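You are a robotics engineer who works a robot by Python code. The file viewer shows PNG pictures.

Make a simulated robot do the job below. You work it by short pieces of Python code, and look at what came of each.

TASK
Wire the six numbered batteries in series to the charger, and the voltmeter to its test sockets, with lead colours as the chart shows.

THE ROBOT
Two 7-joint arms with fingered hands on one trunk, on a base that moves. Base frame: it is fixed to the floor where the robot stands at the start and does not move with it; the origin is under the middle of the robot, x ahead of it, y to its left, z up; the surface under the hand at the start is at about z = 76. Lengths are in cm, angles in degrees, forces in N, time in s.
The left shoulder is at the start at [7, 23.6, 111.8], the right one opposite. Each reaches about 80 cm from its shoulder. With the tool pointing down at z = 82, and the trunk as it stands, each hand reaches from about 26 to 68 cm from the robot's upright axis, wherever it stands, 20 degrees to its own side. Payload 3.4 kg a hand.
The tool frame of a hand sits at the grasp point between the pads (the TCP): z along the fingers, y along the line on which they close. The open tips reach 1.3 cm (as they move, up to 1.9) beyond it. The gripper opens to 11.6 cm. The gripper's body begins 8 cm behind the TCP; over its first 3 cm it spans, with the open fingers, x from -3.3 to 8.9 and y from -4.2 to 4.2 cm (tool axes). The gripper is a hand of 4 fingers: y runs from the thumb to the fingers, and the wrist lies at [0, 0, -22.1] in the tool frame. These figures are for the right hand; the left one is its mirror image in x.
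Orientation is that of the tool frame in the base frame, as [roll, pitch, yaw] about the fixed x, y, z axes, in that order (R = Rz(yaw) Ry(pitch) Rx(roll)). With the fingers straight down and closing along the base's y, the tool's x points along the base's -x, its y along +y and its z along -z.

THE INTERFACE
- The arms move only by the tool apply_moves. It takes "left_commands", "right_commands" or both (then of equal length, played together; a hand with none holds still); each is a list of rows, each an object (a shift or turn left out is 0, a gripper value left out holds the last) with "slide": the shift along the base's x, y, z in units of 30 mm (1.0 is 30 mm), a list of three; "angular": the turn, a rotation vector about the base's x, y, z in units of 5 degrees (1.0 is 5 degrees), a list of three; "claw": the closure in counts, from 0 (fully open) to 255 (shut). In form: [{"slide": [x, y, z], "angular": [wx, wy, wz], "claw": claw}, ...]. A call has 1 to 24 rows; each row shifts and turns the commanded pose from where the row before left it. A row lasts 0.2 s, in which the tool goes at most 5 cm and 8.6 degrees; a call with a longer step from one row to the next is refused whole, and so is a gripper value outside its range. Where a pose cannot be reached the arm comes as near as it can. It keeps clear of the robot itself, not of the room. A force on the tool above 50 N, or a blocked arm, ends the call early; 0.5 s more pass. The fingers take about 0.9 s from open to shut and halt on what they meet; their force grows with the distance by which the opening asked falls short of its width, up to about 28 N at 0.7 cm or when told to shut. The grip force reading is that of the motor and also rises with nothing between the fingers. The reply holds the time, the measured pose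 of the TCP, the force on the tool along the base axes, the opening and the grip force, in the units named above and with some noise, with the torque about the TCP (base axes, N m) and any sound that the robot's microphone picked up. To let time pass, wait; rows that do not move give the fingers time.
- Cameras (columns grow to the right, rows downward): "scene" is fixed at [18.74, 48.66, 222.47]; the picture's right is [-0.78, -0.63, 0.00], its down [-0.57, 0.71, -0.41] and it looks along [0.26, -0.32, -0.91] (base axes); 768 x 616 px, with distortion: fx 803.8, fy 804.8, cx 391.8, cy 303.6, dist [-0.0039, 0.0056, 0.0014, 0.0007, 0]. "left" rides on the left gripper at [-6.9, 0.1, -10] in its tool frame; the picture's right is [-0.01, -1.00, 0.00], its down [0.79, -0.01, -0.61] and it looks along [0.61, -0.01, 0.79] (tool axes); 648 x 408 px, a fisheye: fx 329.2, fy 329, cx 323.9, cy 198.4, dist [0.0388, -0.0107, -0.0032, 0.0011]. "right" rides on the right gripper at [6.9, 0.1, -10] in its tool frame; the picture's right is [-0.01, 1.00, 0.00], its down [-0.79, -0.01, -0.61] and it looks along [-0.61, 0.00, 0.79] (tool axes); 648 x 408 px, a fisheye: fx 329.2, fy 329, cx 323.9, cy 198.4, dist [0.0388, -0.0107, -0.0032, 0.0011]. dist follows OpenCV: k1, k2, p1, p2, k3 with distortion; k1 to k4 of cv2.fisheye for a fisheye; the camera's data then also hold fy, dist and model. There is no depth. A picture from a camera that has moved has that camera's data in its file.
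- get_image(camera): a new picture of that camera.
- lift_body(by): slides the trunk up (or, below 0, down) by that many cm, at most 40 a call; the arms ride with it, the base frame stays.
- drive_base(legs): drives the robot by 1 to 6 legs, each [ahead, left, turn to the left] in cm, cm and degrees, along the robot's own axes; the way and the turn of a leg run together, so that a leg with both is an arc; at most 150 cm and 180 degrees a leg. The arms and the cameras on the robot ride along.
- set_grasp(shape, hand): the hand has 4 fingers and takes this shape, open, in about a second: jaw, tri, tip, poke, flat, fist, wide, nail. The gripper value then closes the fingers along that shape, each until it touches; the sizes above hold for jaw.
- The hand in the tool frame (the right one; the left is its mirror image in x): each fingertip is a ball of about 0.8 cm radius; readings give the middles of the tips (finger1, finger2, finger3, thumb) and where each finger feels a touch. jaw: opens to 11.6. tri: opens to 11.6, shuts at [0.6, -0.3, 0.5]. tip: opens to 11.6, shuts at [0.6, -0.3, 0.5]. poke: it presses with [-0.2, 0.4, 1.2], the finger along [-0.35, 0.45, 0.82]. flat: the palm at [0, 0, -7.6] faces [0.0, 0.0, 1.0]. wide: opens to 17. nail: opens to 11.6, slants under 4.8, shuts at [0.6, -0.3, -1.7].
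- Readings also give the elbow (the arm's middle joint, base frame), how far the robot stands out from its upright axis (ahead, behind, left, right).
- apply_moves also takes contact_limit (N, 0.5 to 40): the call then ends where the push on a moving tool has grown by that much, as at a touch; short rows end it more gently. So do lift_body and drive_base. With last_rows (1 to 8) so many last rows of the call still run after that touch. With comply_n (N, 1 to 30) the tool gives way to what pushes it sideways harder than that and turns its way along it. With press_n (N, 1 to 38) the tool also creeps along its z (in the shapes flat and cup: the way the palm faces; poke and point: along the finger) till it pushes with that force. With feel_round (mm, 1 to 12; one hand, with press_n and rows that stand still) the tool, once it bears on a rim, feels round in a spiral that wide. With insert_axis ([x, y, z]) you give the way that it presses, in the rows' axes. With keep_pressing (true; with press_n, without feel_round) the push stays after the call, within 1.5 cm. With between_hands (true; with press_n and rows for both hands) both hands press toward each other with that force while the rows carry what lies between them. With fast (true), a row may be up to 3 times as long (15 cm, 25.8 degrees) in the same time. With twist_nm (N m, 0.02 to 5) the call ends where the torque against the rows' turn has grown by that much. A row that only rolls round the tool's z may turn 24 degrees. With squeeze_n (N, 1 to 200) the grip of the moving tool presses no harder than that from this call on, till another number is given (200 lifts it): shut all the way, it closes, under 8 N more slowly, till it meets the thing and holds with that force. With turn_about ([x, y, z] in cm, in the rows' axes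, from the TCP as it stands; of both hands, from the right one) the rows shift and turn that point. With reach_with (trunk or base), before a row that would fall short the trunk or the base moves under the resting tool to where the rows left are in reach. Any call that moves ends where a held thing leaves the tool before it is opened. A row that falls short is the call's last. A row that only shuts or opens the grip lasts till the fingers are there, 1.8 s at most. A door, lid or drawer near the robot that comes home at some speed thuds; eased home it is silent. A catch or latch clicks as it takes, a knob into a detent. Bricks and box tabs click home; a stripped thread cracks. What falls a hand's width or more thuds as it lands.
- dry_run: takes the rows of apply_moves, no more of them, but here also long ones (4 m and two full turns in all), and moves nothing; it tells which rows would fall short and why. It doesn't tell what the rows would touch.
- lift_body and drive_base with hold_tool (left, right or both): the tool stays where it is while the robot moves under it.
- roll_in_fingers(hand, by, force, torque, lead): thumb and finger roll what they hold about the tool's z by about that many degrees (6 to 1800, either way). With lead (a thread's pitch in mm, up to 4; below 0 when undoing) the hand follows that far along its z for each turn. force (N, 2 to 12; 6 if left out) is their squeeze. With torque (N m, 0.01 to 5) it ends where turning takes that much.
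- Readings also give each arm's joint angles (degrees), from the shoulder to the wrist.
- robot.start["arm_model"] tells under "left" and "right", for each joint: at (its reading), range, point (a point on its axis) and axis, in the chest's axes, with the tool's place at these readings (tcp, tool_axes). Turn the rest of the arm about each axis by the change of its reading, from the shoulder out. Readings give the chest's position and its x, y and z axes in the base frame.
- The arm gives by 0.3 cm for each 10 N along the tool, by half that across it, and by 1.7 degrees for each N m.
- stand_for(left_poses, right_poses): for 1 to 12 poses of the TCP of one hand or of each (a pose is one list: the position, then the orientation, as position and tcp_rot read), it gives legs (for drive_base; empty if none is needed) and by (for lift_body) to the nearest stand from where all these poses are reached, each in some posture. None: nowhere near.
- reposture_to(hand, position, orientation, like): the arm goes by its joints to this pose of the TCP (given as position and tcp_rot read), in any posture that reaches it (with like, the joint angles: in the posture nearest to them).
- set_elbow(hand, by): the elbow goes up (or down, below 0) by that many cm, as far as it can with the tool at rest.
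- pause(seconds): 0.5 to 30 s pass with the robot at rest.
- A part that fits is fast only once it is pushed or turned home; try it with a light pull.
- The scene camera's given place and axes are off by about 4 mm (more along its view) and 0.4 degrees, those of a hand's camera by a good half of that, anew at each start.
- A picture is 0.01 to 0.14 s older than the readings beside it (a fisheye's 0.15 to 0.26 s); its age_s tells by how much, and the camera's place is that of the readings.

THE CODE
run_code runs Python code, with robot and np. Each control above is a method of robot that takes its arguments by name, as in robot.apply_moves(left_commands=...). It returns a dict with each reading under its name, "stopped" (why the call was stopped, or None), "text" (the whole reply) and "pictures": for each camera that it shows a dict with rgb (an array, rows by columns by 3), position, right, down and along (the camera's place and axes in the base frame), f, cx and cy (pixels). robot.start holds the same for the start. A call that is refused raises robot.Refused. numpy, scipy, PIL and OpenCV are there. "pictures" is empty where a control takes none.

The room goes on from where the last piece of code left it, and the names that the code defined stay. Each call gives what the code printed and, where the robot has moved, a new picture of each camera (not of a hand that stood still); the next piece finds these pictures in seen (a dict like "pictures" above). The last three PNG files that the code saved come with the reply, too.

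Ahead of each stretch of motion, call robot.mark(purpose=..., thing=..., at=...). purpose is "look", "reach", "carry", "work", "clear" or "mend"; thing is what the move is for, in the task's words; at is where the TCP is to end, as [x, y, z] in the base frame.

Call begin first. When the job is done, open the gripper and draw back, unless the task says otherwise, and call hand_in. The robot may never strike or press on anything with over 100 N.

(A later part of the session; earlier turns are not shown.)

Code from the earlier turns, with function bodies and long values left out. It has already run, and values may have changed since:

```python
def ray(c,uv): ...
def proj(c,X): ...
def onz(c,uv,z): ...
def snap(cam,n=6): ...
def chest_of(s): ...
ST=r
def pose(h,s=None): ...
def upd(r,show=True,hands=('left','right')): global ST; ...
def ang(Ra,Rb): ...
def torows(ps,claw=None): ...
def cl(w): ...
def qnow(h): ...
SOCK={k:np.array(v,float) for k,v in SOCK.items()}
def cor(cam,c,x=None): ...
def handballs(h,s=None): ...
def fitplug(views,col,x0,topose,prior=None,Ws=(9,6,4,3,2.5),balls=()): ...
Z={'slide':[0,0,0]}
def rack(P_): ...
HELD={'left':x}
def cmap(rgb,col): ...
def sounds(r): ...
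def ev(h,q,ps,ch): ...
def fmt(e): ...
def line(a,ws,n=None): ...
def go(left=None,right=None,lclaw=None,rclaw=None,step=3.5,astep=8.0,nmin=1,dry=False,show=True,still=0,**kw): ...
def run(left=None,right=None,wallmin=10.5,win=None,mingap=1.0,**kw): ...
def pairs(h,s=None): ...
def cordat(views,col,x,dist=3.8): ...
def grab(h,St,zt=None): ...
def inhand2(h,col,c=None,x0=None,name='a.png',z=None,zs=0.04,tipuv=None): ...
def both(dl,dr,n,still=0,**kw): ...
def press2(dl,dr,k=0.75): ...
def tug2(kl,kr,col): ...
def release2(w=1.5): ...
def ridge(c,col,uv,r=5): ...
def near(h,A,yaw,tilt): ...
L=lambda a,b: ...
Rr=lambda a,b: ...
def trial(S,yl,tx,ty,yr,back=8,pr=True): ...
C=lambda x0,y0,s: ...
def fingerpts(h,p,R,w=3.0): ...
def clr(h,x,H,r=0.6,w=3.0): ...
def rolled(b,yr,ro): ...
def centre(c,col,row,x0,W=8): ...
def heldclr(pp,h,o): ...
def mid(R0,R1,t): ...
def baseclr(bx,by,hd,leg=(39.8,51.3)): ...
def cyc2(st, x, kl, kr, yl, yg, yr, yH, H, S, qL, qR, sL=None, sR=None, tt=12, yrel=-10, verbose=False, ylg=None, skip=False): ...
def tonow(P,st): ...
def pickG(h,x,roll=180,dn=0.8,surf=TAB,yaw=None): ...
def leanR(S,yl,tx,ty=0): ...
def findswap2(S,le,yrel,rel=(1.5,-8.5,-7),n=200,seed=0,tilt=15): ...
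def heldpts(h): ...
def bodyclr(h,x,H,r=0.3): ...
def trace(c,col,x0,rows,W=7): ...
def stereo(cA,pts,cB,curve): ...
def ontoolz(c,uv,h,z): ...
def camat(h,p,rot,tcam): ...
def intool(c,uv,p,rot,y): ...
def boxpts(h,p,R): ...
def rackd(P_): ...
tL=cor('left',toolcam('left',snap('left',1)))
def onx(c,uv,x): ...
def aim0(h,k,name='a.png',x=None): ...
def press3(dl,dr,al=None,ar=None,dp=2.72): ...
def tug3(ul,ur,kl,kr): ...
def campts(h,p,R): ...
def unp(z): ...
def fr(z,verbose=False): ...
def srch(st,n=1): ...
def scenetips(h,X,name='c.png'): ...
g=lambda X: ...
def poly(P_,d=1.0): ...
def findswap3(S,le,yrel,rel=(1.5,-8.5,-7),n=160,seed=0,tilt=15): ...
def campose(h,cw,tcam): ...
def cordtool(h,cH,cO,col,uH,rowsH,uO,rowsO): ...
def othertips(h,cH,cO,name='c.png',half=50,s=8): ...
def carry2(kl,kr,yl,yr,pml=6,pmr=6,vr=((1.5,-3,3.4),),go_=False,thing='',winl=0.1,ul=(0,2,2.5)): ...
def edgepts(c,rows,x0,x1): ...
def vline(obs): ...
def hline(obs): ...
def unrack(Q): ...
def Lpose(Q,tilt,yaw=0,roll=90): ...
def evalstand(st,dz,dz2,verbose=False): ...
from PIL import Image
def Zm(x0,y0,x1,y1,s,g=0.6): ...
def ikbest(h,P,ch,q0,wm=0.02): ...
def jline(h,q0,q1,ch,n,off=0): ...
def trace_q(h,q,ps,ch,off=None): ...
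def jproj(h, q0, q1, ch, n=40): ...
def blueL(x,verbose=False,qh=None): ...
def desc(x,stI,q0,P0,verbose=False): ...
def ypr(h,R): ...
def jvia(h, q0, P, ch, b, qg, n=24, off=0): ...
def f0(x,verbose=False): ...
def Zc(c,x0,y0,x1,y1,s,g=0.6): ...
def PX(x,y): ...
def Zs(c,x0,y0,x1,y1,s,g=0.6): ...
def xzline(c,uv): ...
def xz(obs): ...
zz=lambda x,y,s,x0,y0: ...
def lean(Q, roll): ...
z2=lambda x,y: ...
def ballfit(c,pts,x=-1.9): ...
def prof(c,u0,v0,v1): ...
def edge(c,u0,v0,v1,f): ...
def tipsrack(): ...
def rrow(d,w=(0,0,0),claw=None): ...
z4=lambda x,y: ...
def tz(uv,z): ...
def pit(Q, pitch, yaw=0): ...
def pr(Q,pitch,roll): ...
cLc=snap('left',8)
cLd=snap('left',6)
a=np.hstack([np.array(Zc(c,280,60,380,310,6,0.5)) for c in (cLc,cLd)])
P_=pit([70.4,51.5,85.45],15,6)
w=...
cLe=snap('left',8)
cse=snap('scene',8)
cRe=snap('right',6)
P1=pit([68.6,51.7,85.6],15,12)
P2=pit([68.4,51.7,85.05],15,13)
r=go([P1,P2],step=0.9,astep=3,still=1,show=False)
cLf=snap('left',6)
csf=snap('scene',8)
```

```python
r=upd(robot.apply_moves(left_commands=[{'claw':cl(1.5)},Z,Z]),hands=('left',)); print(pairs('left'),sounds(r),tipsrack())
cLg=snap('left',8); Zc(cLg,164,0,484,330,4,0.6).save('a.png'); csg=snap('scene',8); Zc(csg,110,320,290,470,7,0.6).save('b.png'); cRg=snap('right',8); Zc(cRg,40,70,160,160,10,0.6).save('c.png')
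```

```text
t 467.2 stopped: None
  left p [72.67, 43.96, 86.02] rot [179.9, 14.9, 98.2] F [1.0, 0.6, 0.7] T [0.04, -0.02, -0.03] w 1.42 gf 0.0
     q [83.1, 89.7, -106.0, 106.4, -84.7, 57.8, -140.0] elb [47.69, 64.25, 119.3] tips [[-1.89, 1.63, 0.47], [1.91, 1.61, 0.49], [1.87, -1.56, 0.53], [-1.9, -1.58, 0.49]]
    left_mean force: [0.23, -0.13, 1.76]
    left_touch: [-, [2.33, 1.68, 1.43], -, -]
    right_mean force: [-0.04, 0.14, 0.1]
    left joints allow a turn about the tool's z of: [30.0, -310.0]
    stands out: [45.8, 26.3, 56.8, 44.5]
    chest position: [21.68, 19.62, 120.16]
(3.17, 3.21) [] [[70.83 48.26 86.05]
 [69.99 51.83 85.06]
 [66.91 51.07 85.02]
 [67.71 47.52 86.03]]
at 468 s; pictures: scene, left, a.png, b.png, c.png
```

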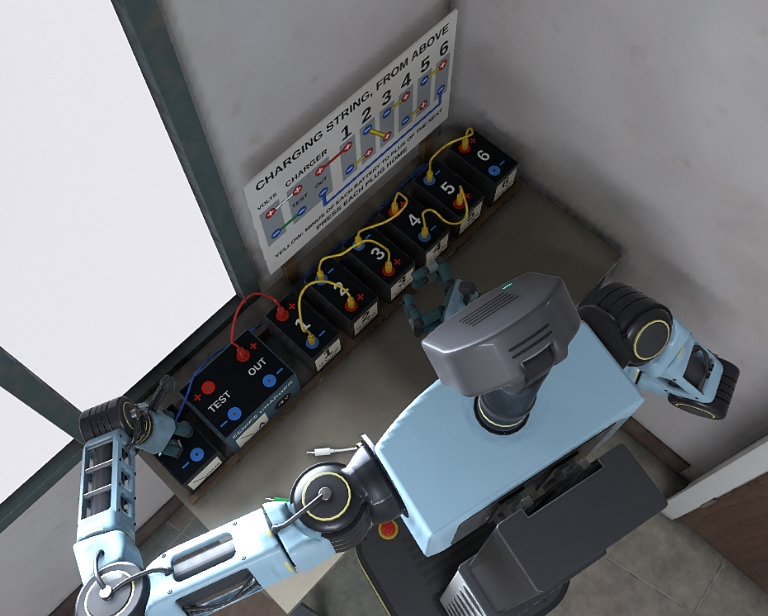

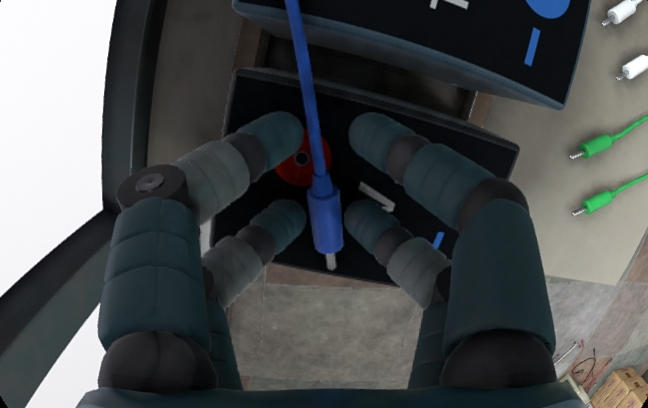

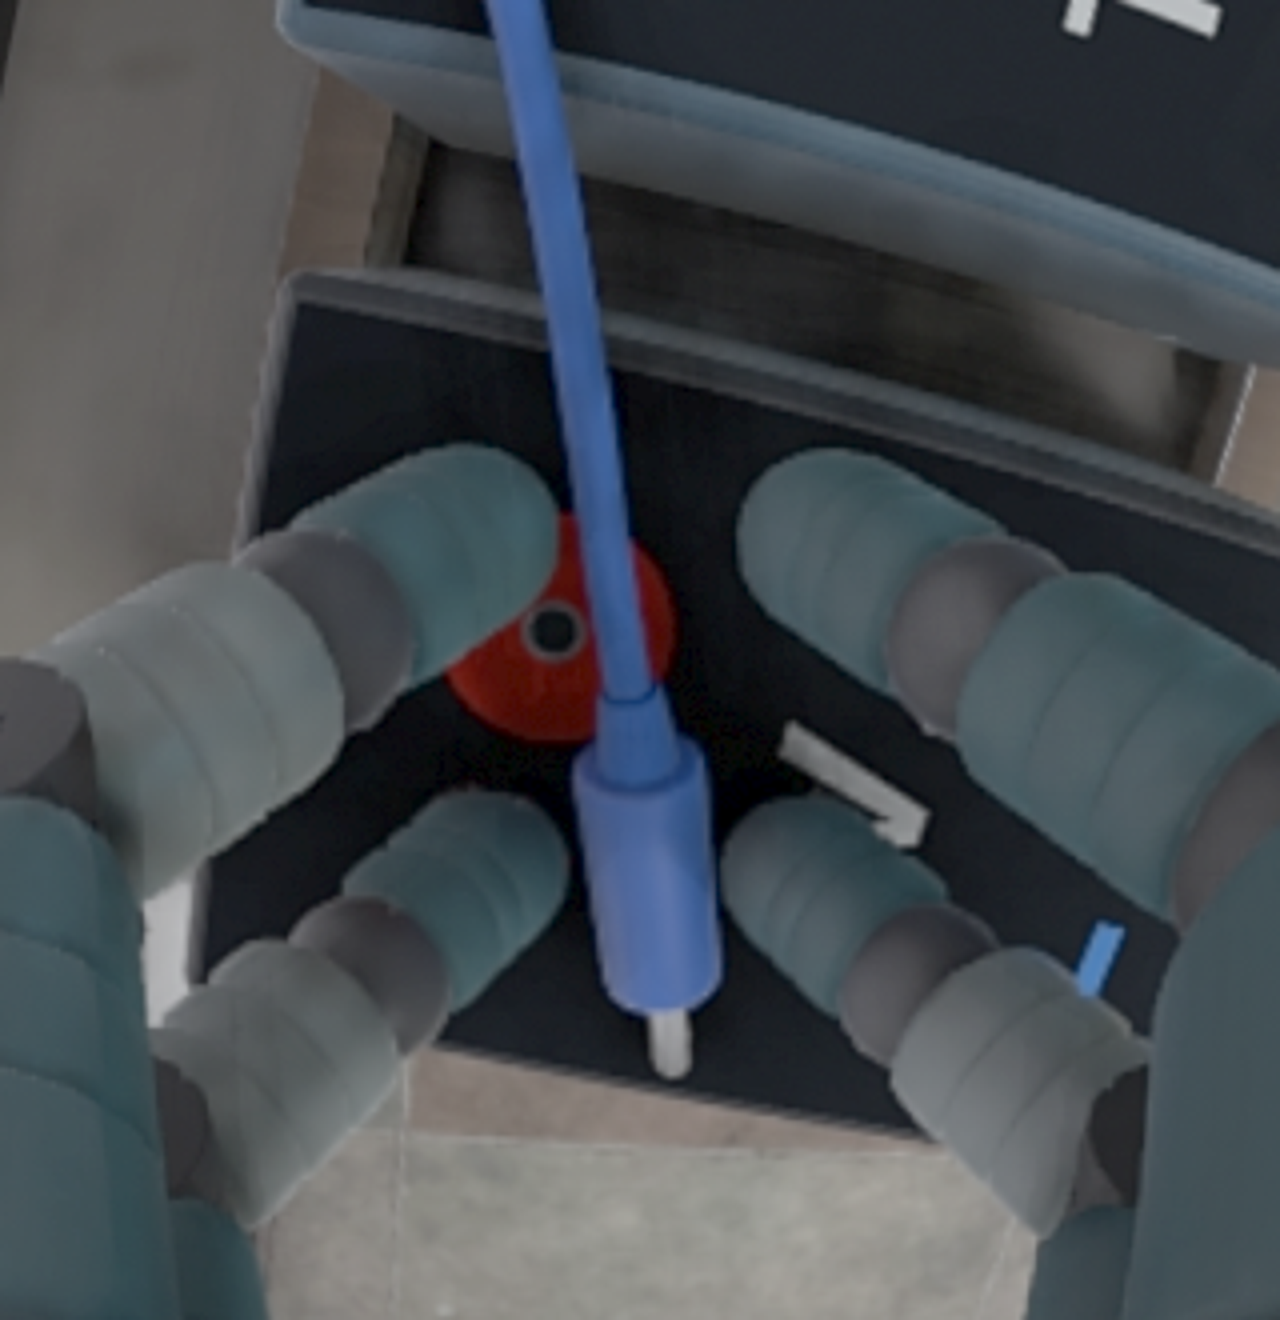

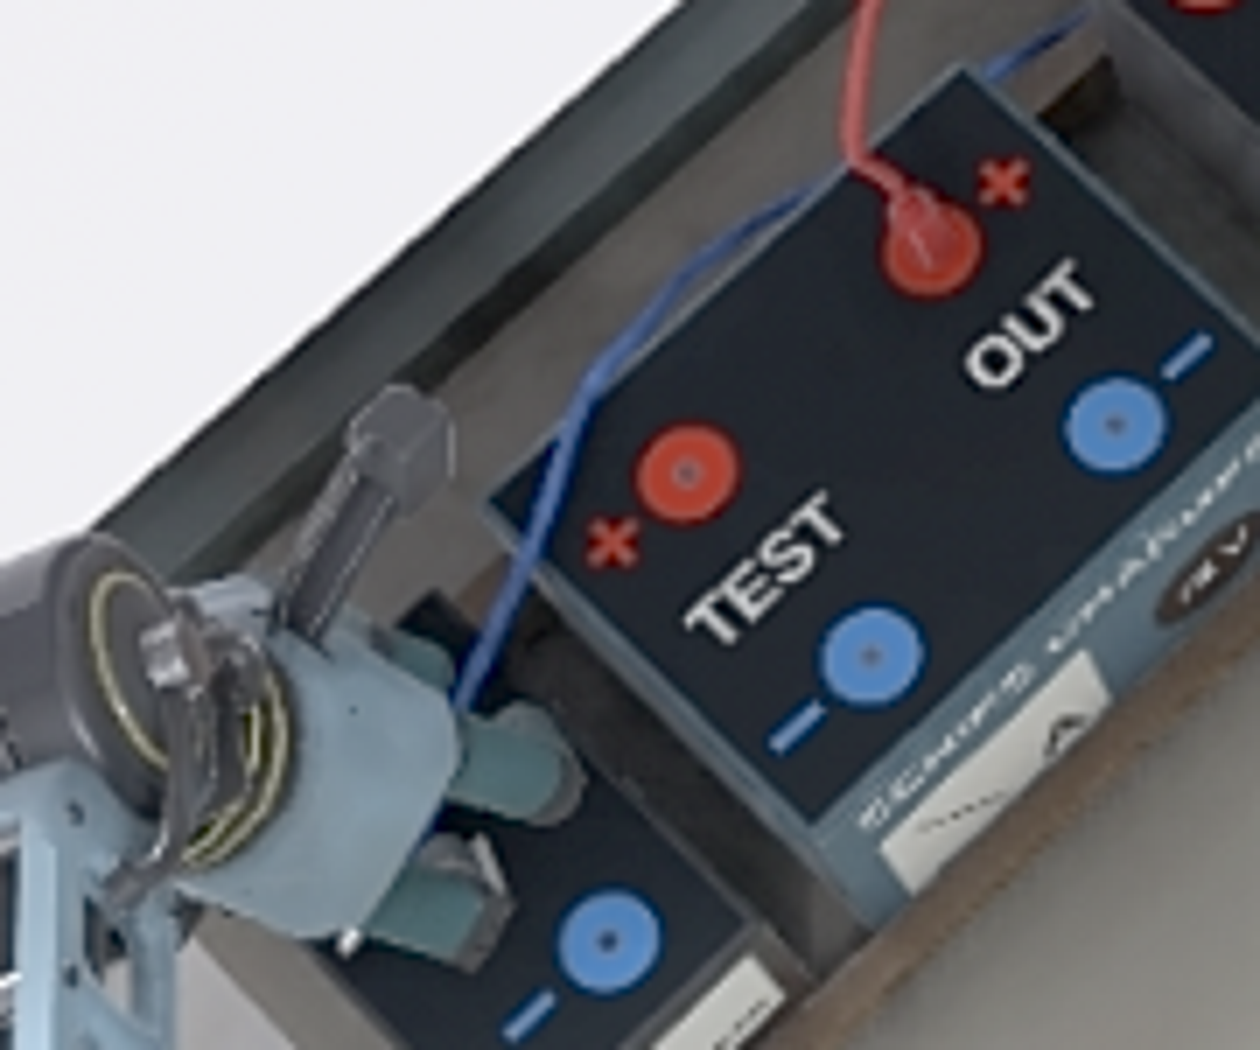

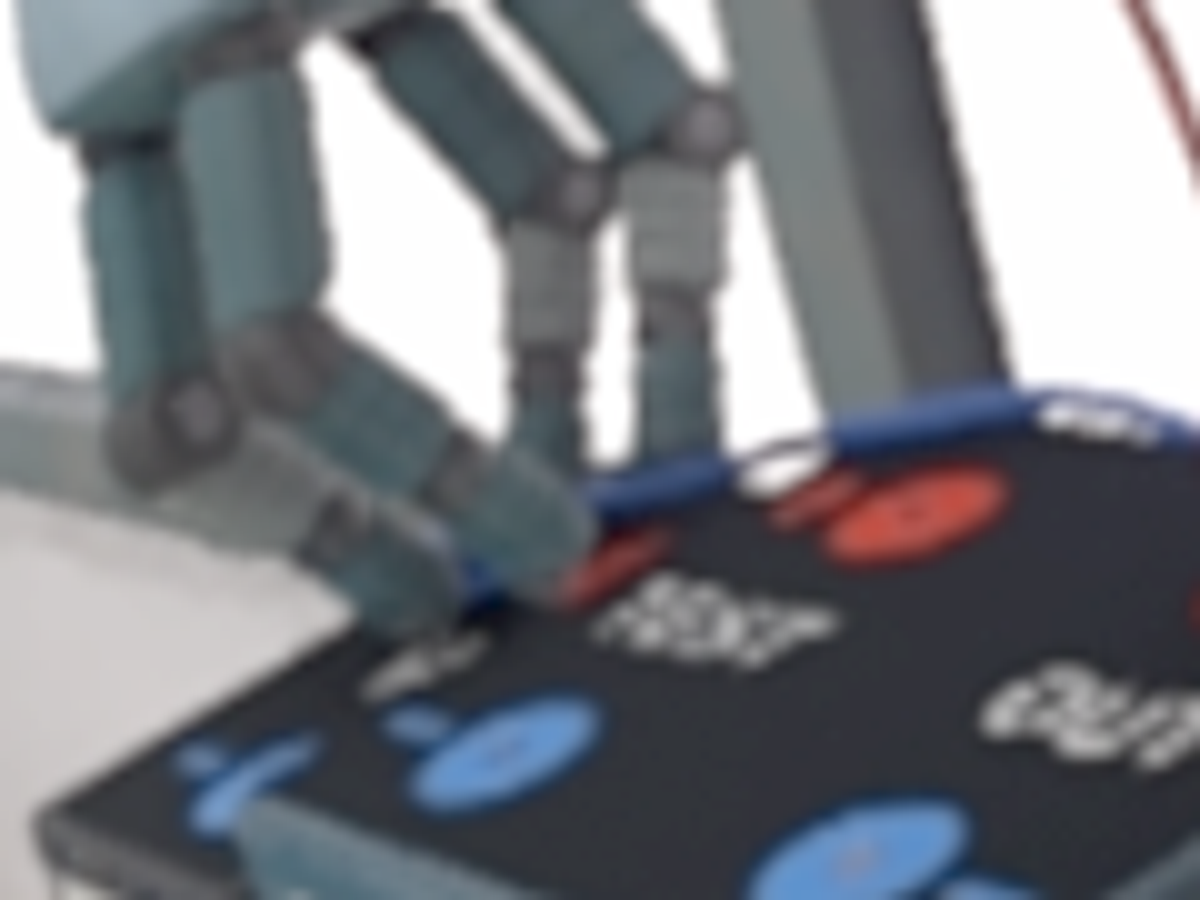

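```python
Kg=cor('left',cLg); p_,R_=pose('left'); print('touch world',p_+R_@[2.33,1.68,1.43]); print('V+',rack(onz(Kg,z4(553,631),84)),'ring radius',np.linalg.norm(onz(Kg,z4(553,631),84)-onz(Kg,z4(553,743),84)))
def free5(y):
    a=np.array([np.cos(np.radians(y[3]))*np.cos(np.radians(y[4])),np.sin(np.radians(y[3]))*np.cos(np.radians(y[4])),-np.sin(np.radians(y[4]))]); return np.array(y[:3]),a
F0=onz(Kg,z4(662,980),84.6); y0=np.array([*F0,108,13])
for zf in (84.55,84.65,84.8):
    y,E,s=fitplug([Kg],'b',y0,free5,prior=lambda y:np.array([(y[2]-zf)/0.01]),balls=handballs('left')); F_,a_=free5(y)
    print(rack(F_).round(2),y[3:].round(1),'rms %.2f'%(0.6*np.sqrt(np.mean(s.fun**2))),'pin tip z %.2f'%(F_+a_*1.6)[2],'px pin',((proj(Kg,F_+a_*1.5)-[164,0])*4).round(),'sleeve end top',((proj(Kg,F_-a_*3.55+[0,0,0.3])-[164,0])*4).round(),'at edge',rack(F_-a_*9).round(2))
print('cord at edge',rack(onz(Kg,z4(524,45),86.2)))
```

```text
touch world [74.07 46.07 84.04]
V+ [[69.72 49.76 84.  ]] ring radius 1.2173547012461765
[[67.76 53.07 84.55]] [104.9  12.2] rms 0.45 pin tip z 84.22 px pin [ 673. 1067.] sleeve end top [625. 700.] at edge [[70.71 44.79 86.45]]
[[67.78 53.   84.65]] [104.5  13.8] rms 0.34 pin tip z 84.27 px pin [ 671. 1064.] sleeve end top [627. 702.] at edge [[70.66 44.75 86.8 ]]
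[[67.81 52.9  84.8 ]] [104.3  16.2] rms 0.20 pin tip z 84.36 px pin [ 671. 1059.] sleeve end top [628. 704.] at edge [[70.62 44.72 87.31]]
cord at edge [[71.01 44.49 86.2 ]]
at 468 s; pictures: none, as the robot has not moved
```

```python
Ks=cor('scene',csg); Kr=cor('right',cRg)
# the cord's vertical plane from the left camera
def planehit(c,uv,A,B):
    n=np.cross(A-Kg['position'],B-Kg['position']); d=ray(c,uv); p=np.array(c['position']); return p+d*((A-p)@n)/(d@n)
tl=trace(Kg,'b',294,list(range(4,172,8)),W=11); print(tl[::3].round(1).tolist())
A=onz(Kg,tl[2],86); B=onz(Kg,tl[-2],86); print('straight',[round(float(np.cross(onz(Kg,t,86)-A,(B-A)/np.linalg.norm(B-A))[2]),2) for t in tl[::2]])
def blob(c,uv,col,r=9):
    M=cmap(c['rgb'],col); u,v=int(uv[0]),int(uv[1]); W=np.clip(M[v-r:v+r+1,u-r:u+r+1],0,None); W=np.clip(W/np.percentile(W,85),0,1); W[W<0.3]=0; yy,xx=np.mgrid[v-r:v+r+1,u-r:u+r+1]; return np.array([(W*xx).sum(),(W*yy).sum()])/W.sum()
for nm,c in (('scene',Ks),('right',Kr)):
    print(nm,[(k,(blob(c,proj(c,SOCK[k]),col,9 if nm=='scene' else 10)-proj(c,SOCK[k])).round(2)) for k,col in (('T+','r'),('T-','b'),('V-','b'))])
ts=trace(Ks,'b',188,list(range(388,420,3)),W=4); print(ts.round(1).tolist())
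dS=blob(Ks,proj(Ks,SOCK['T+']),'r')-proj(Ks,SOCK['T+'])
print(np.array([rack(planehit(Ks,t-dS,A,B))[0] for t in ts]).round(2))
dR=np.array(zz(913,515,10,40,70))-proj(Kr,SOCK['T+']); print(dR)
print(np.array([rack(planehit(Kr,np.array(zz(*t,10,40,70))-dR,A,B))[0] for t in [(610,500),(680,478),(780,450),(860,428),(940,412)]]).round(2))
```

```text
[[293.2, 4.0], [297.8, 28.0], [302.7, 52.0], [306.3, 76.0], [310.7, 100.0], [314.0, 124.0], [317.5, 148.0]]
straight [0.02, 0.0, -0.0, -0.03, -0.02, -0.01, -0.03, -0.04, -0.01, 0.0, 0.01]
scene [('T+', array([-0.21,  0.27])), ('T-', array([-0.24,  0.21])), ('V-', array([-0.05,  0.16]))]
right [('T+', array([-0.69,  0.27])), ('T-', array([-0.3 ,  0.34])), ('V-', array([-1.01,  1.78]))]
[[188.9, 388.0], [188.0, 391.0], [186.9, 394.0], [185.6, 397.0], [184.5, 400.0], [183.1, 403.0], [181.8, 406.0], [180.4, 409.0], [178.9, 412.0], [177.7, 415.0], [176.1, 418.0]]
[[71.67 42.77 86.83]
 [71.5  43.23 86.52]
 [71.32 43.71 86.23]
 [71.12 44.22 86.11]
 [70.93 44.71 85.88]
 [70.71 45.24 85.83]
 [70.51 45.76 85.69]
 [70.3  46.28 85.62]
 [70.08 46.82 85.59]
 [69.89 47.32 85.42]
 [69.66 47.87 85.45]]
[0.24 0.53]
[[69.3  48.73 85.55]
 [69.88 47.29 85.79]
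 [70.66 45.35 86.08]
 [71.25 43.86 86.31]
 [71.82 42.46 86.44]]
at 468 s; pictures: none, as the robot has not moved
```

```python
pc,Rc=campose('left',Kg,tL); print(pc-p_,ang(Rc,R_))
S_=unrack([68.92,49.77,85.38]); U_=unrack([70.17,46.25,85.96]); ax=(S_-U_)/np.linalg.norm(S_-U_); z_=np.array([0,0,-1.])-ax*(-ax[2]); z_/=np.linalg.norm(z_); Rt=np.c_[ax,np.cross(z_,ax),z_]
pt=S_-Rt@np.array([1.87,-0.02,0.5]); print(rack(pt),rack(pc),ang(Rt,Rc))
ps=[(pc,Rc),(pc+(pt-pc)*0.25+[0,0,0.1],mid(Rc,Rt,0.3)),(pc+(pt-pc)*0.62+[0,0,0.08],mid(Rc,Rt,0.7)),(pt,Rt)]
robot.mark(purpose='reach',thing='blue lead: sleeve and cord of the first plug',at=[float(v) for v in pt])
r=upd(robot.apply_moves(left_commands=torows(ps)+[Z,Z],contact_limit=4),hands=('left',)); print(tipsrack(),r.get('left_touch'))
cLh=snap('left',8); Zc(cLh,164,0,484,330,4,0.6).save('a.png'); cRh=snap('right',8); Zc(cRh,40,70,160,160,10,0.6).save('c.png')
Kh=cor('left',cLh); ph,Rh=campose('left',Kh,tL); print('sleeve',Rh.T@(S_-ph),'cord',Rh.T@(U_-ph),((proj(Kh,S_+[0,0,0.3])-[164,0])*4).round(),((proj(Kh,U_)-[164,0])*4).round())
```

```text
[-0.02  0.26 -0.07] 0.11446414630574164
[[69.53 48.11 86.16]] [[68.76 50.04 85.95]] 9.083651192541913
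t 469.3 stopped: None
  left p [73.36, 42.05, 86.19] rot [-179.8, 9.0, 104.9] F [0.1, 0.1, -0.2] T [0.02, 0.02, 0.01] w 1.42 gf 0.0
     q [83.6, 84.1, -105.1, 107.8, -92.4, 62.3, -122.8] elb [50.28, 63.17, 118.77] tips [[-1.89, 1.63, 0.47], [1.91, 1.61, 0.49], [1.94, -1.64, 0.45], [-1.9, -1.58, 0.49]]
    left_mean force: [0.55, -0.29, 0.29]
    right_mean force: [-0.01, -0.17, 0.34]
    left joints allow a turn about the tool's z of: [50.0, -290.0]
    stands out: [47.2, 26.3, 56.8, 44.5]
    chest position: [21.71, 19.6, 120.16]
[[71.84 46.66 86.02]
 [70.56 50.19 85.4 ]
 [67.48 49.13 85.45]
 [68.82 45.57 86.01]] None
sleeve [2.   0.01 0.34] cord [-1.78  0.01  0.34] [632. 901.] [637. 544.]
at 469 s; pictures: scene, right, left, a.png, c.png
```

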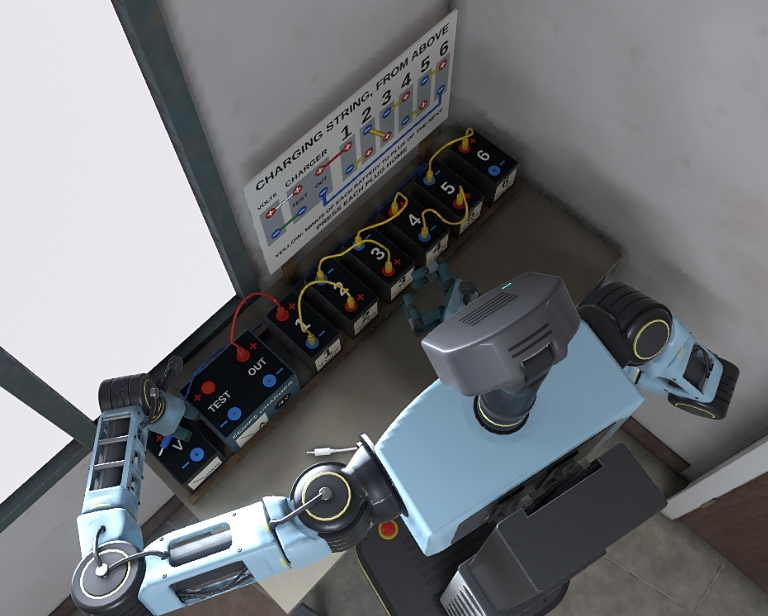

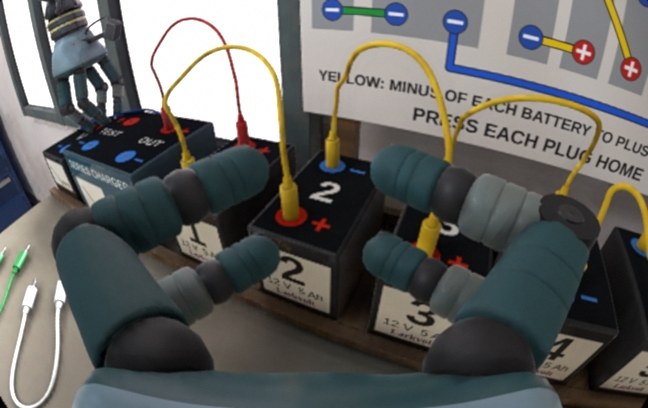

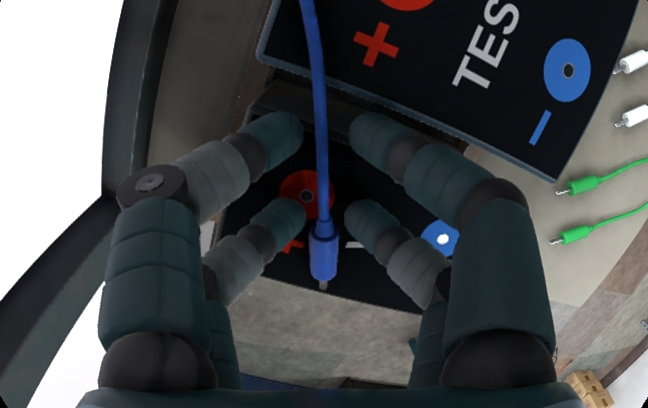

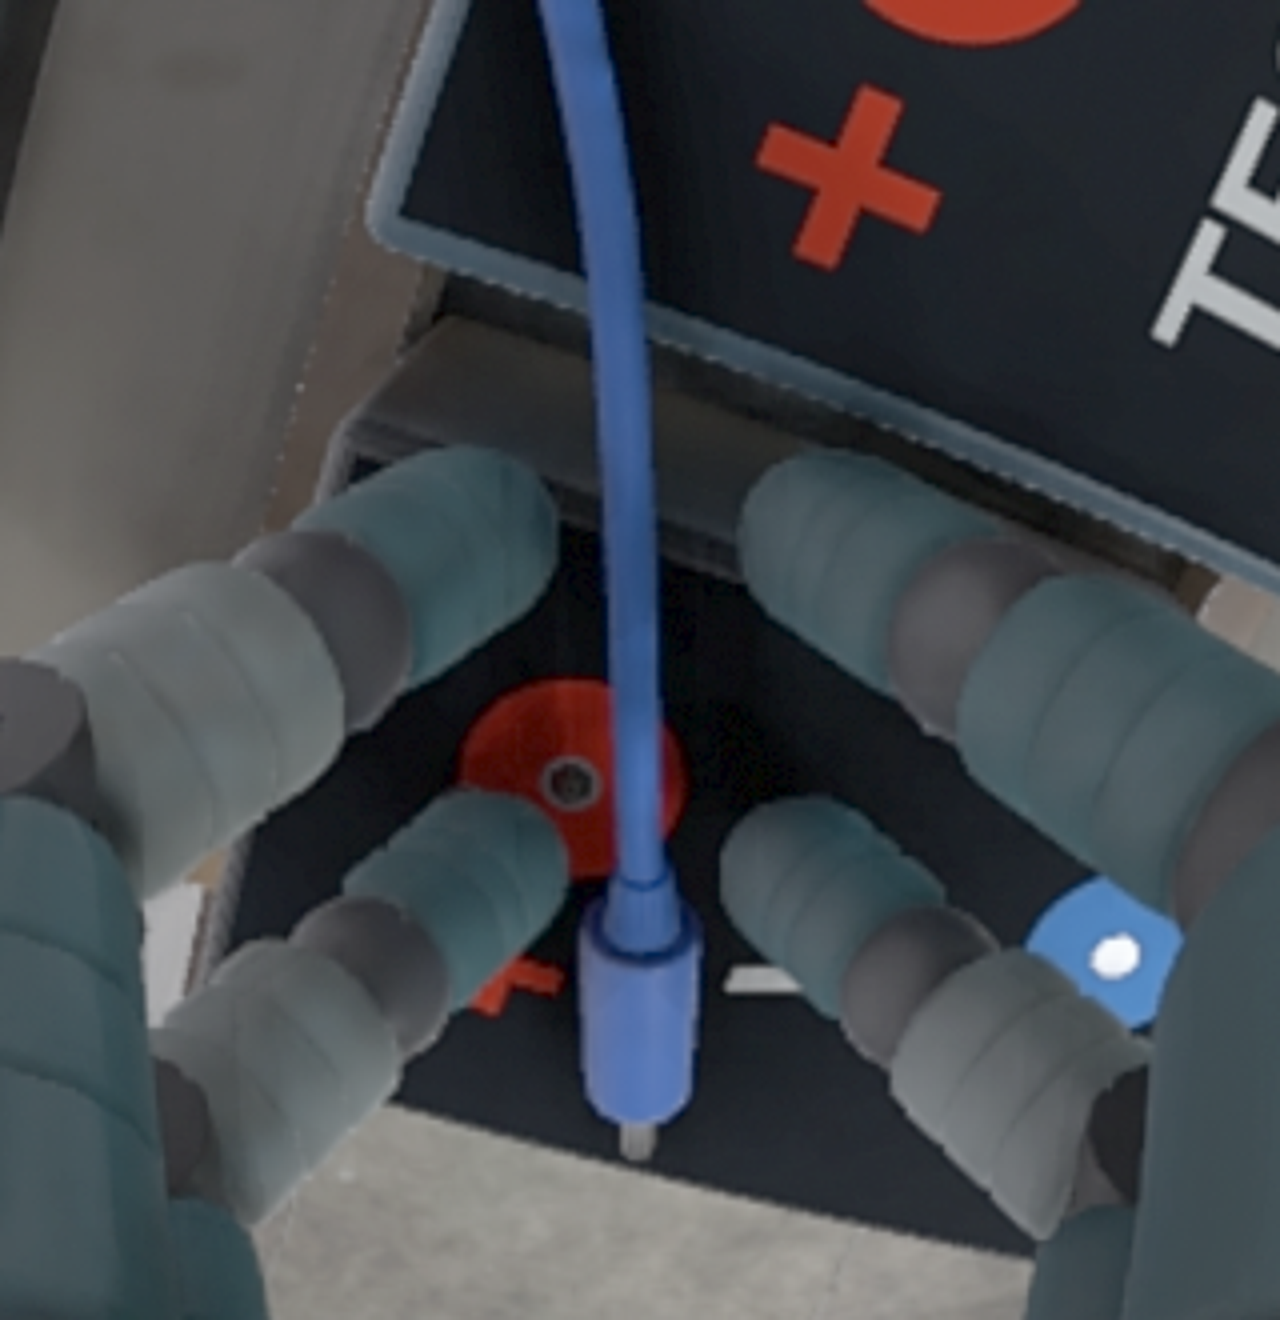

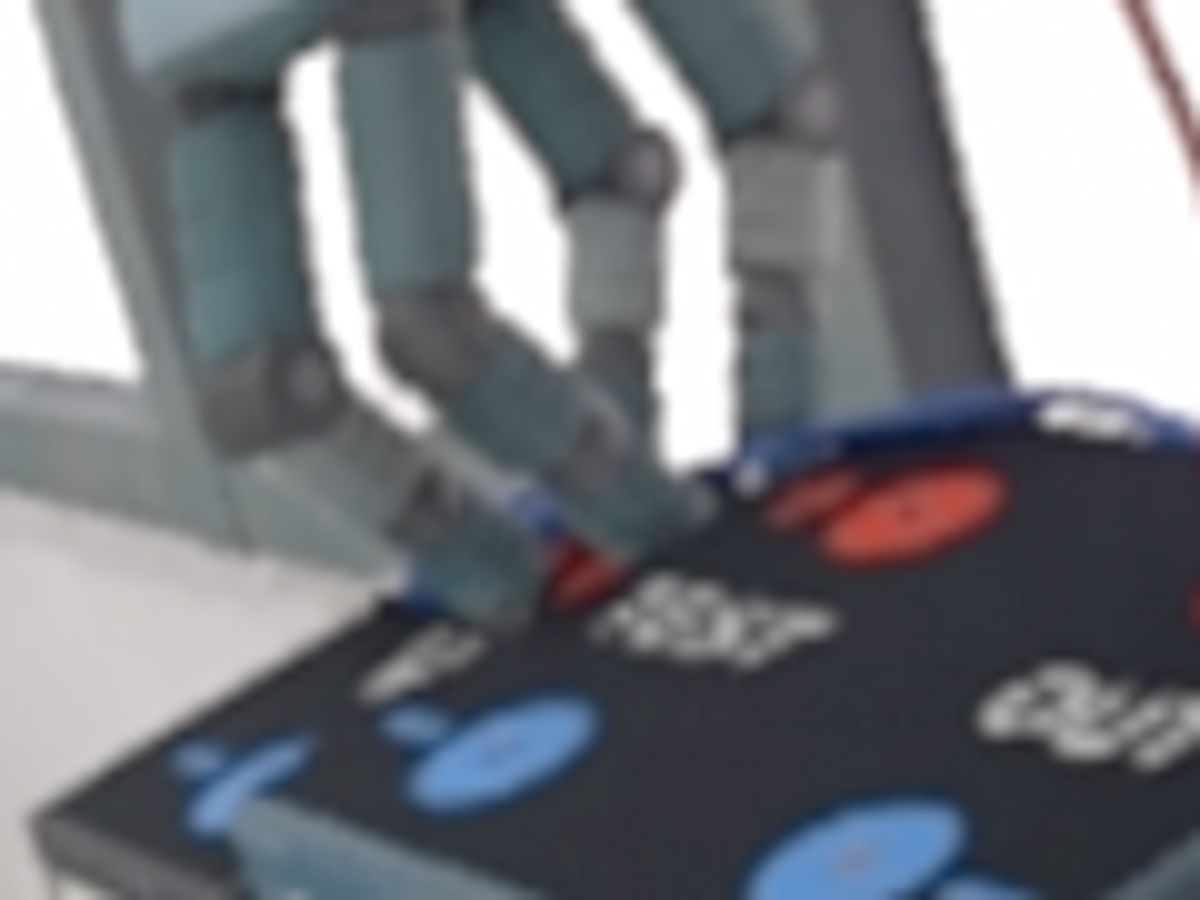

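```python
r=upd(robot.apply_moves(left_commands=[{'claw':255}]+[Z]*3,squeeze_n=15),hands=('left',)); print(pairs('left'),r.get('left_touch'),sounds(r))
cLi=snap('left',8); Zc(cLi,280,60,380,310,6,0.6).save('b.png'); xl,tc=inhand2('left','b',cLi,[3.5,0,0.5,0,0]); HELD['left']=xl
```

```text
t 470.7 stopped: None
  left p [73.35, 42.07, 86.19] rot [180.0, 8.9, 104.7] F [0.7, -0.7, 0.4] T [-0.03, -0.03, -0.01] w 0.02 gf 15.0
     q [83.6, 84.2, -105.1, 107.9, -92.4, 62.2, -122.8] elb [50.03, 63.27, 119.05] tips [[-1.92, 0.82, 0.6], [1.84, 0.56, 0.59], [1.89, -1.01, 0.54], [-1.83, -0.68, 0.66]]
    left_mean force: [0.09, -0.1, 0.0]
    left_touch: [-, [2.0, 0.11, 0.37], [1.99, -0.52, 0.5], -]
    right_mean force: [-0.1, 0.07, 0.03]
    left joints allow a turn about the tool's z of: [50.0, -290.0]
    stands out: [46.6, 26.3, 56.8, 44.5]
    chest position: [21.7, 19.61, 120.16]
(1.57, 1.5) [None, [2.0, 0.11, 0.37], [1.99, -0.52, 0.5], None] []
left in hand: d 3.54 y -0.27 z 0.43 yaw -0.6 pitch 3.5 tip [ 7.03 -0.32  0.75] n 29 rms 0.11 bias 0.46 rear shift 1.0 q 1.07 pin off [0.25 0.5 ] q 1.8
at 471 s; pictures: scene, left, b.png
```

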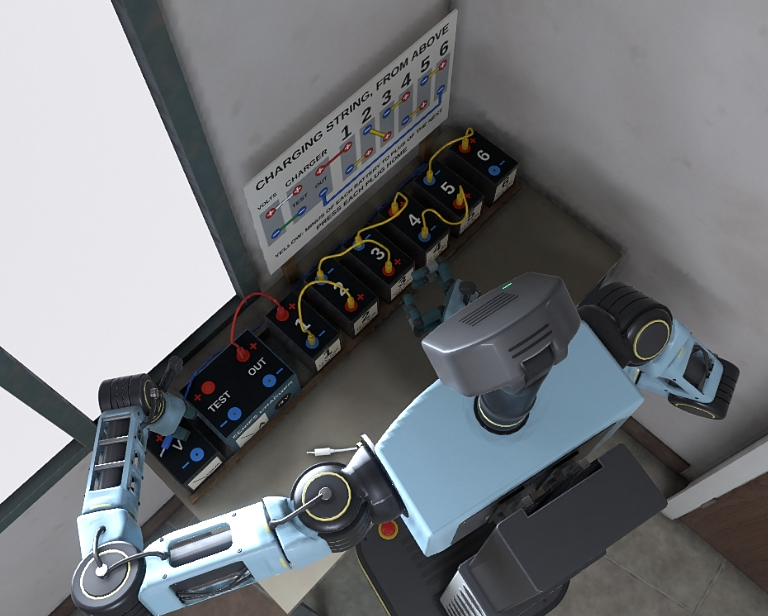

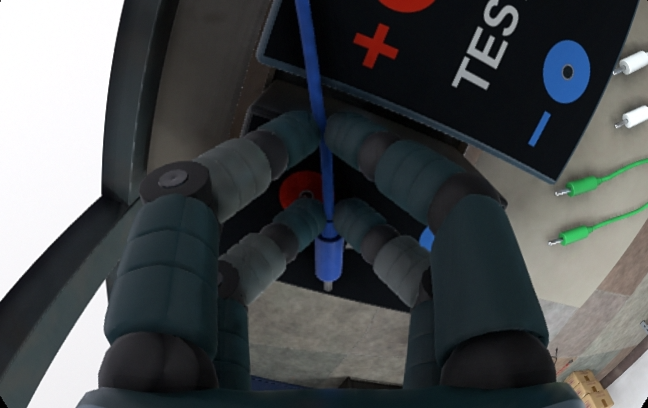

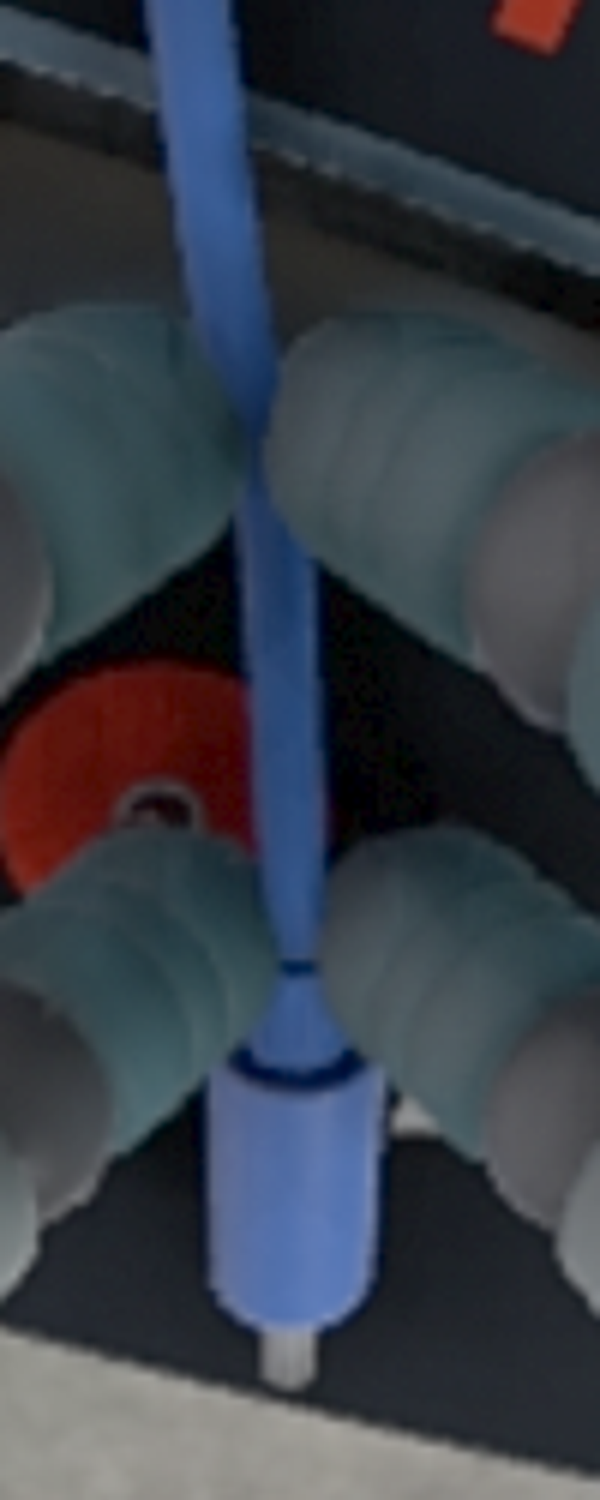

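```python
wup=[pit([69.6,50,89.5],6,17),Lpose([72.5,50.3,98],10,7),Lpose([75,50.8,110],28,-5),Lpose([75.5,51,130],60,-15,120),Lpose([75,51,157],95,-30,170)]
ch=chest_of(ST); e=ev('left',qnow('left'),line(pose('left'),wup),ch); print(fmt(e))
robot.mark(purpose='carry',thing='blue lead: draw it up out from behind the rack',at=[float(v) for v in wup[-1][0]])
r=run(wup[:3],step=2.5,astep=4,mingap=0.3); print(pairs('left'),r.get('left_touch'),sounds(r))
cLj=snap('left',4); Zc(cLj,280,60,380,310,6,0.6).save('b.png'); csj=snap('scene',8); Zc(csj,60,100,500,470,3,0.6).save('a.png')
```

```text
q [132  73 -61  82 -84  65 -98] elb [ 50.  61. 128.] zmin 119 wall 105.9 margin 23 err 0.0 dq 8
 left q [ 105   91  -87  120  -98   84 -142] elb [ 47.  65. 121.] elb zmin 119 wall(elb,wrist) 107.5 88.4 wrist zmin 108 margin 24 err 0.0 dq 6
 rows 11 hand gap 37.2
t 473.4 stopped: None
  left p [78.3, 42.55, 110.28] rot [152.2, 0.0, 80.6] F [-1.4, 0.3, -0.7] T [-0.01, -0.02, 0.0] w 0.02 gf 15.5
     q [100.4, 91.2, -81.7, 120.6, -98.2, 84.5, -141.2] elb [47.1, 64.69, 121.21] tips [[-1.92, 0.82, 0.6], [1.84, 0.56, 0.59], [1.89, -1.01, 0.54], [-1.85, -0.68, 0.52]]
    left_touch: [-, [1.82, 0.06, 0.57], [2.05, -0.54, 0.52], -]
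    left joints allow a turn about the tool's z of: [30.0, -310.0]
    stands out: [49.2, 26.3, 57.4, 44.5]
    chest position: [21.68, 19.61, 120.15]
(1.57, 1.5) [None, [1.82, 0.06, 0.57], [2.05, -0.54, 0.52], None] []
at 474 s; pictures: scene, left, b.png, a.png
```

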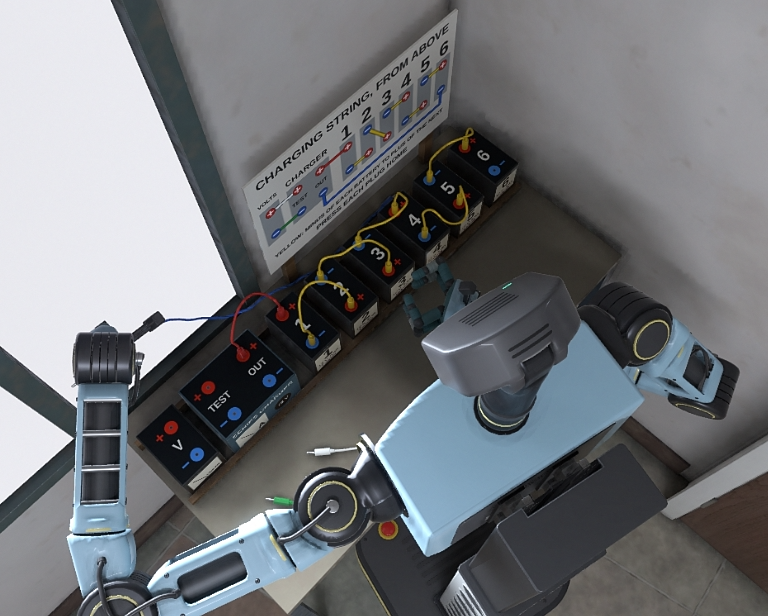

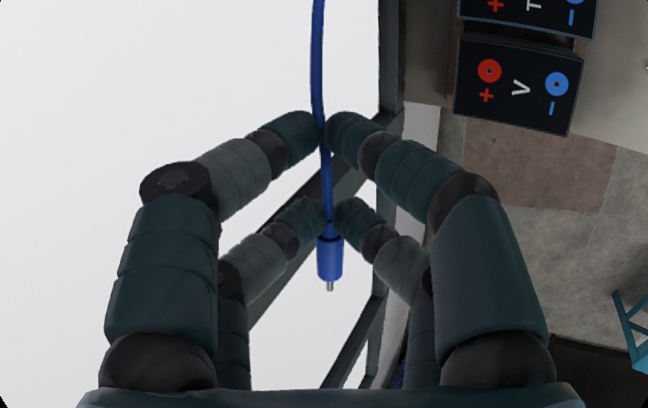

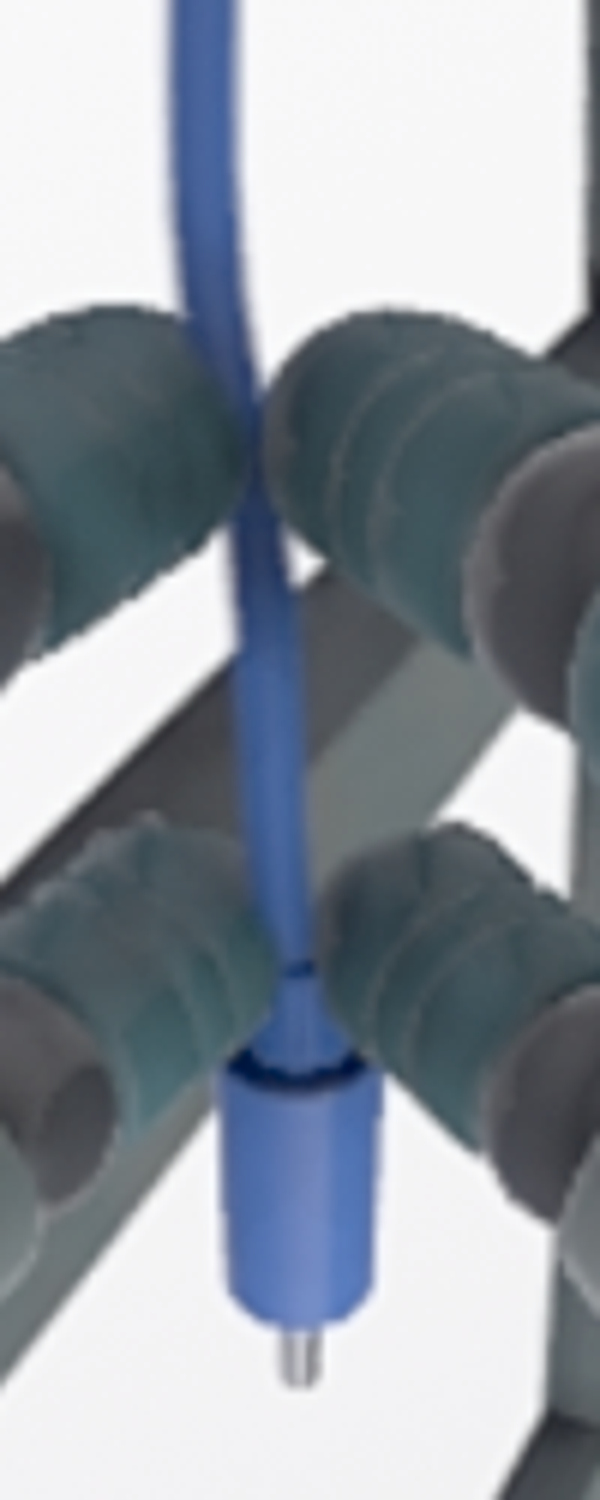

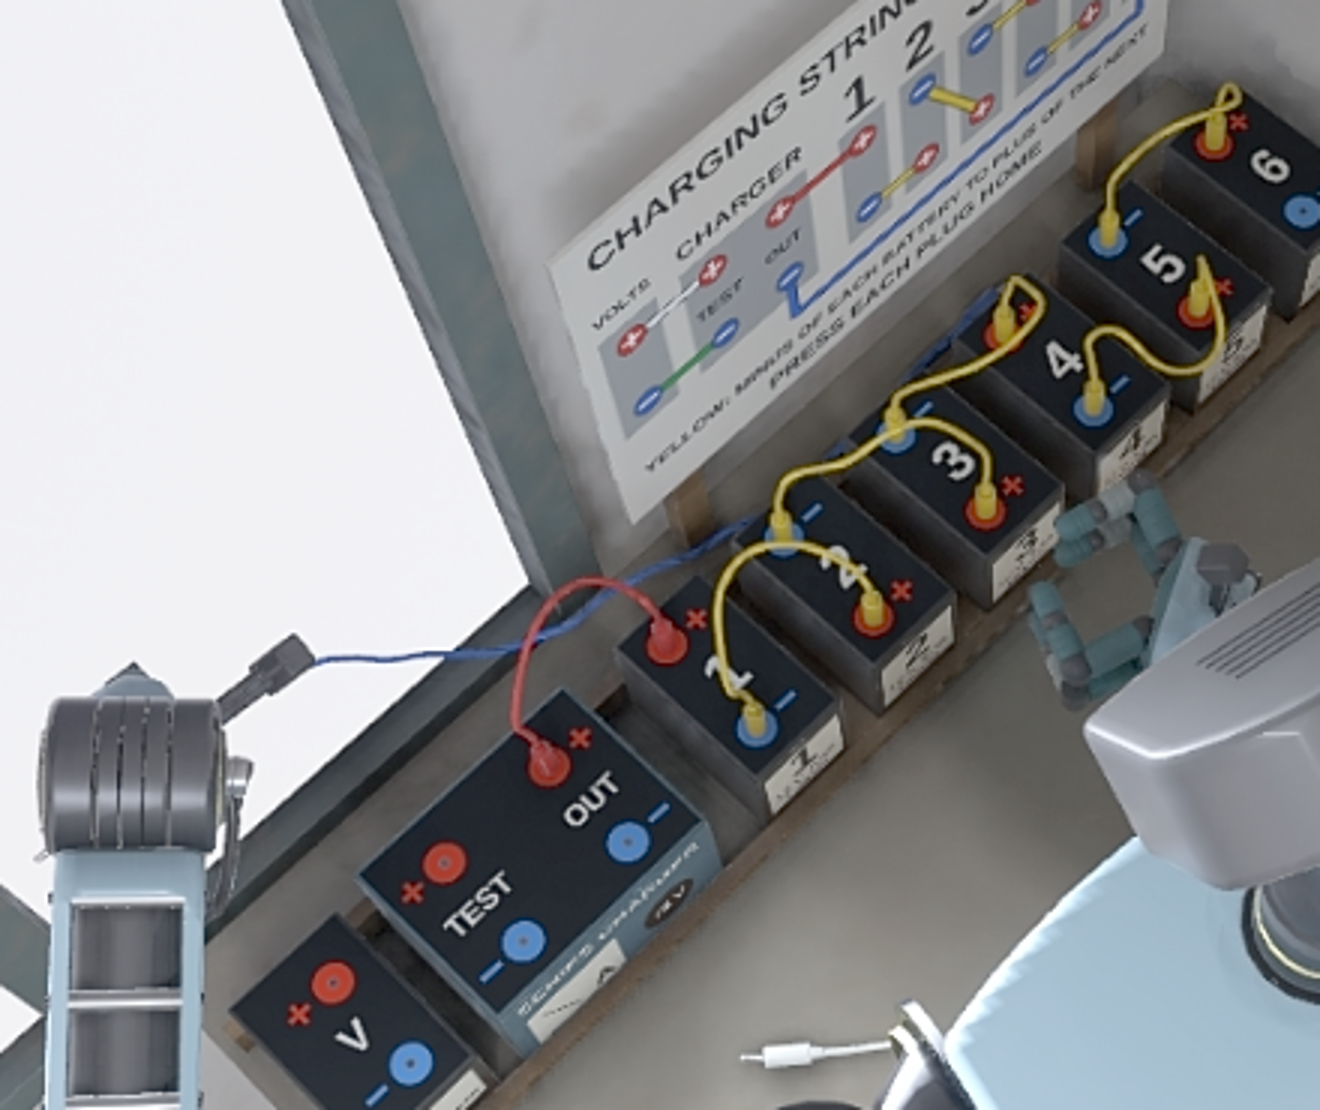

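```python
wup=[Lpose([75.8,51,130],60,-12,105),Lpose([76,51,147],82,-18,120),Lpose([75.5,51,161],97,-25,135)]
r=run(wup,step=2.4,astep=5,mingap=0.3); print(pairs('left'),r.get('left_touch'),sounds(r))
cLj=snap('left',2); Zc(cLj,280,60,380,310,6,0.6).save('b.png')
```

```text
left q [ 131   66  -54   79  -97   68 -128] elb [ 52.  59. 130.] elb zmin 121 wall(elb,wrist) 103.8 90.1 wrist zmin 130 margin 22 err 0.0 dq 4
 rows 22 hand gap 42.2
t 478.6 stopped: None
  left p [78.12, 43.9, 162.47] rot [80.5, 44.7, 53.8] F [1.4, -0.1, -0.2] T [0.04, 0.0, 0.0] w 0.02 gf 14.7
     q [131.8, 65.4, -54.8, 79.2, -96.9, 68.8, -127.4] elb [52.14, 59.11, 130.37] tips [[-1.92, 0.82, 0.6], [1.92, 0.63, 0.59], [1.89, -1.01, 0.54], [-1.83, -0.68, 0.64]]
    left_touch: [-, [1.92, 0.16, 0.51], [1.98, -0.46, 0.51], -]
    left joints allow a turn about the tool's z of: [40.0, -300.0]
    stands out: [47.5, 26.3, 54.3, 44.5]
    chest position: [21.79, 19.62, 120.19]
(1.64, 1.5) [None, [1.92, 0.16, 0.51], [1.98, -0.46, 0.51], None] []
at 479 s; pictures: scene, left, b.png
```

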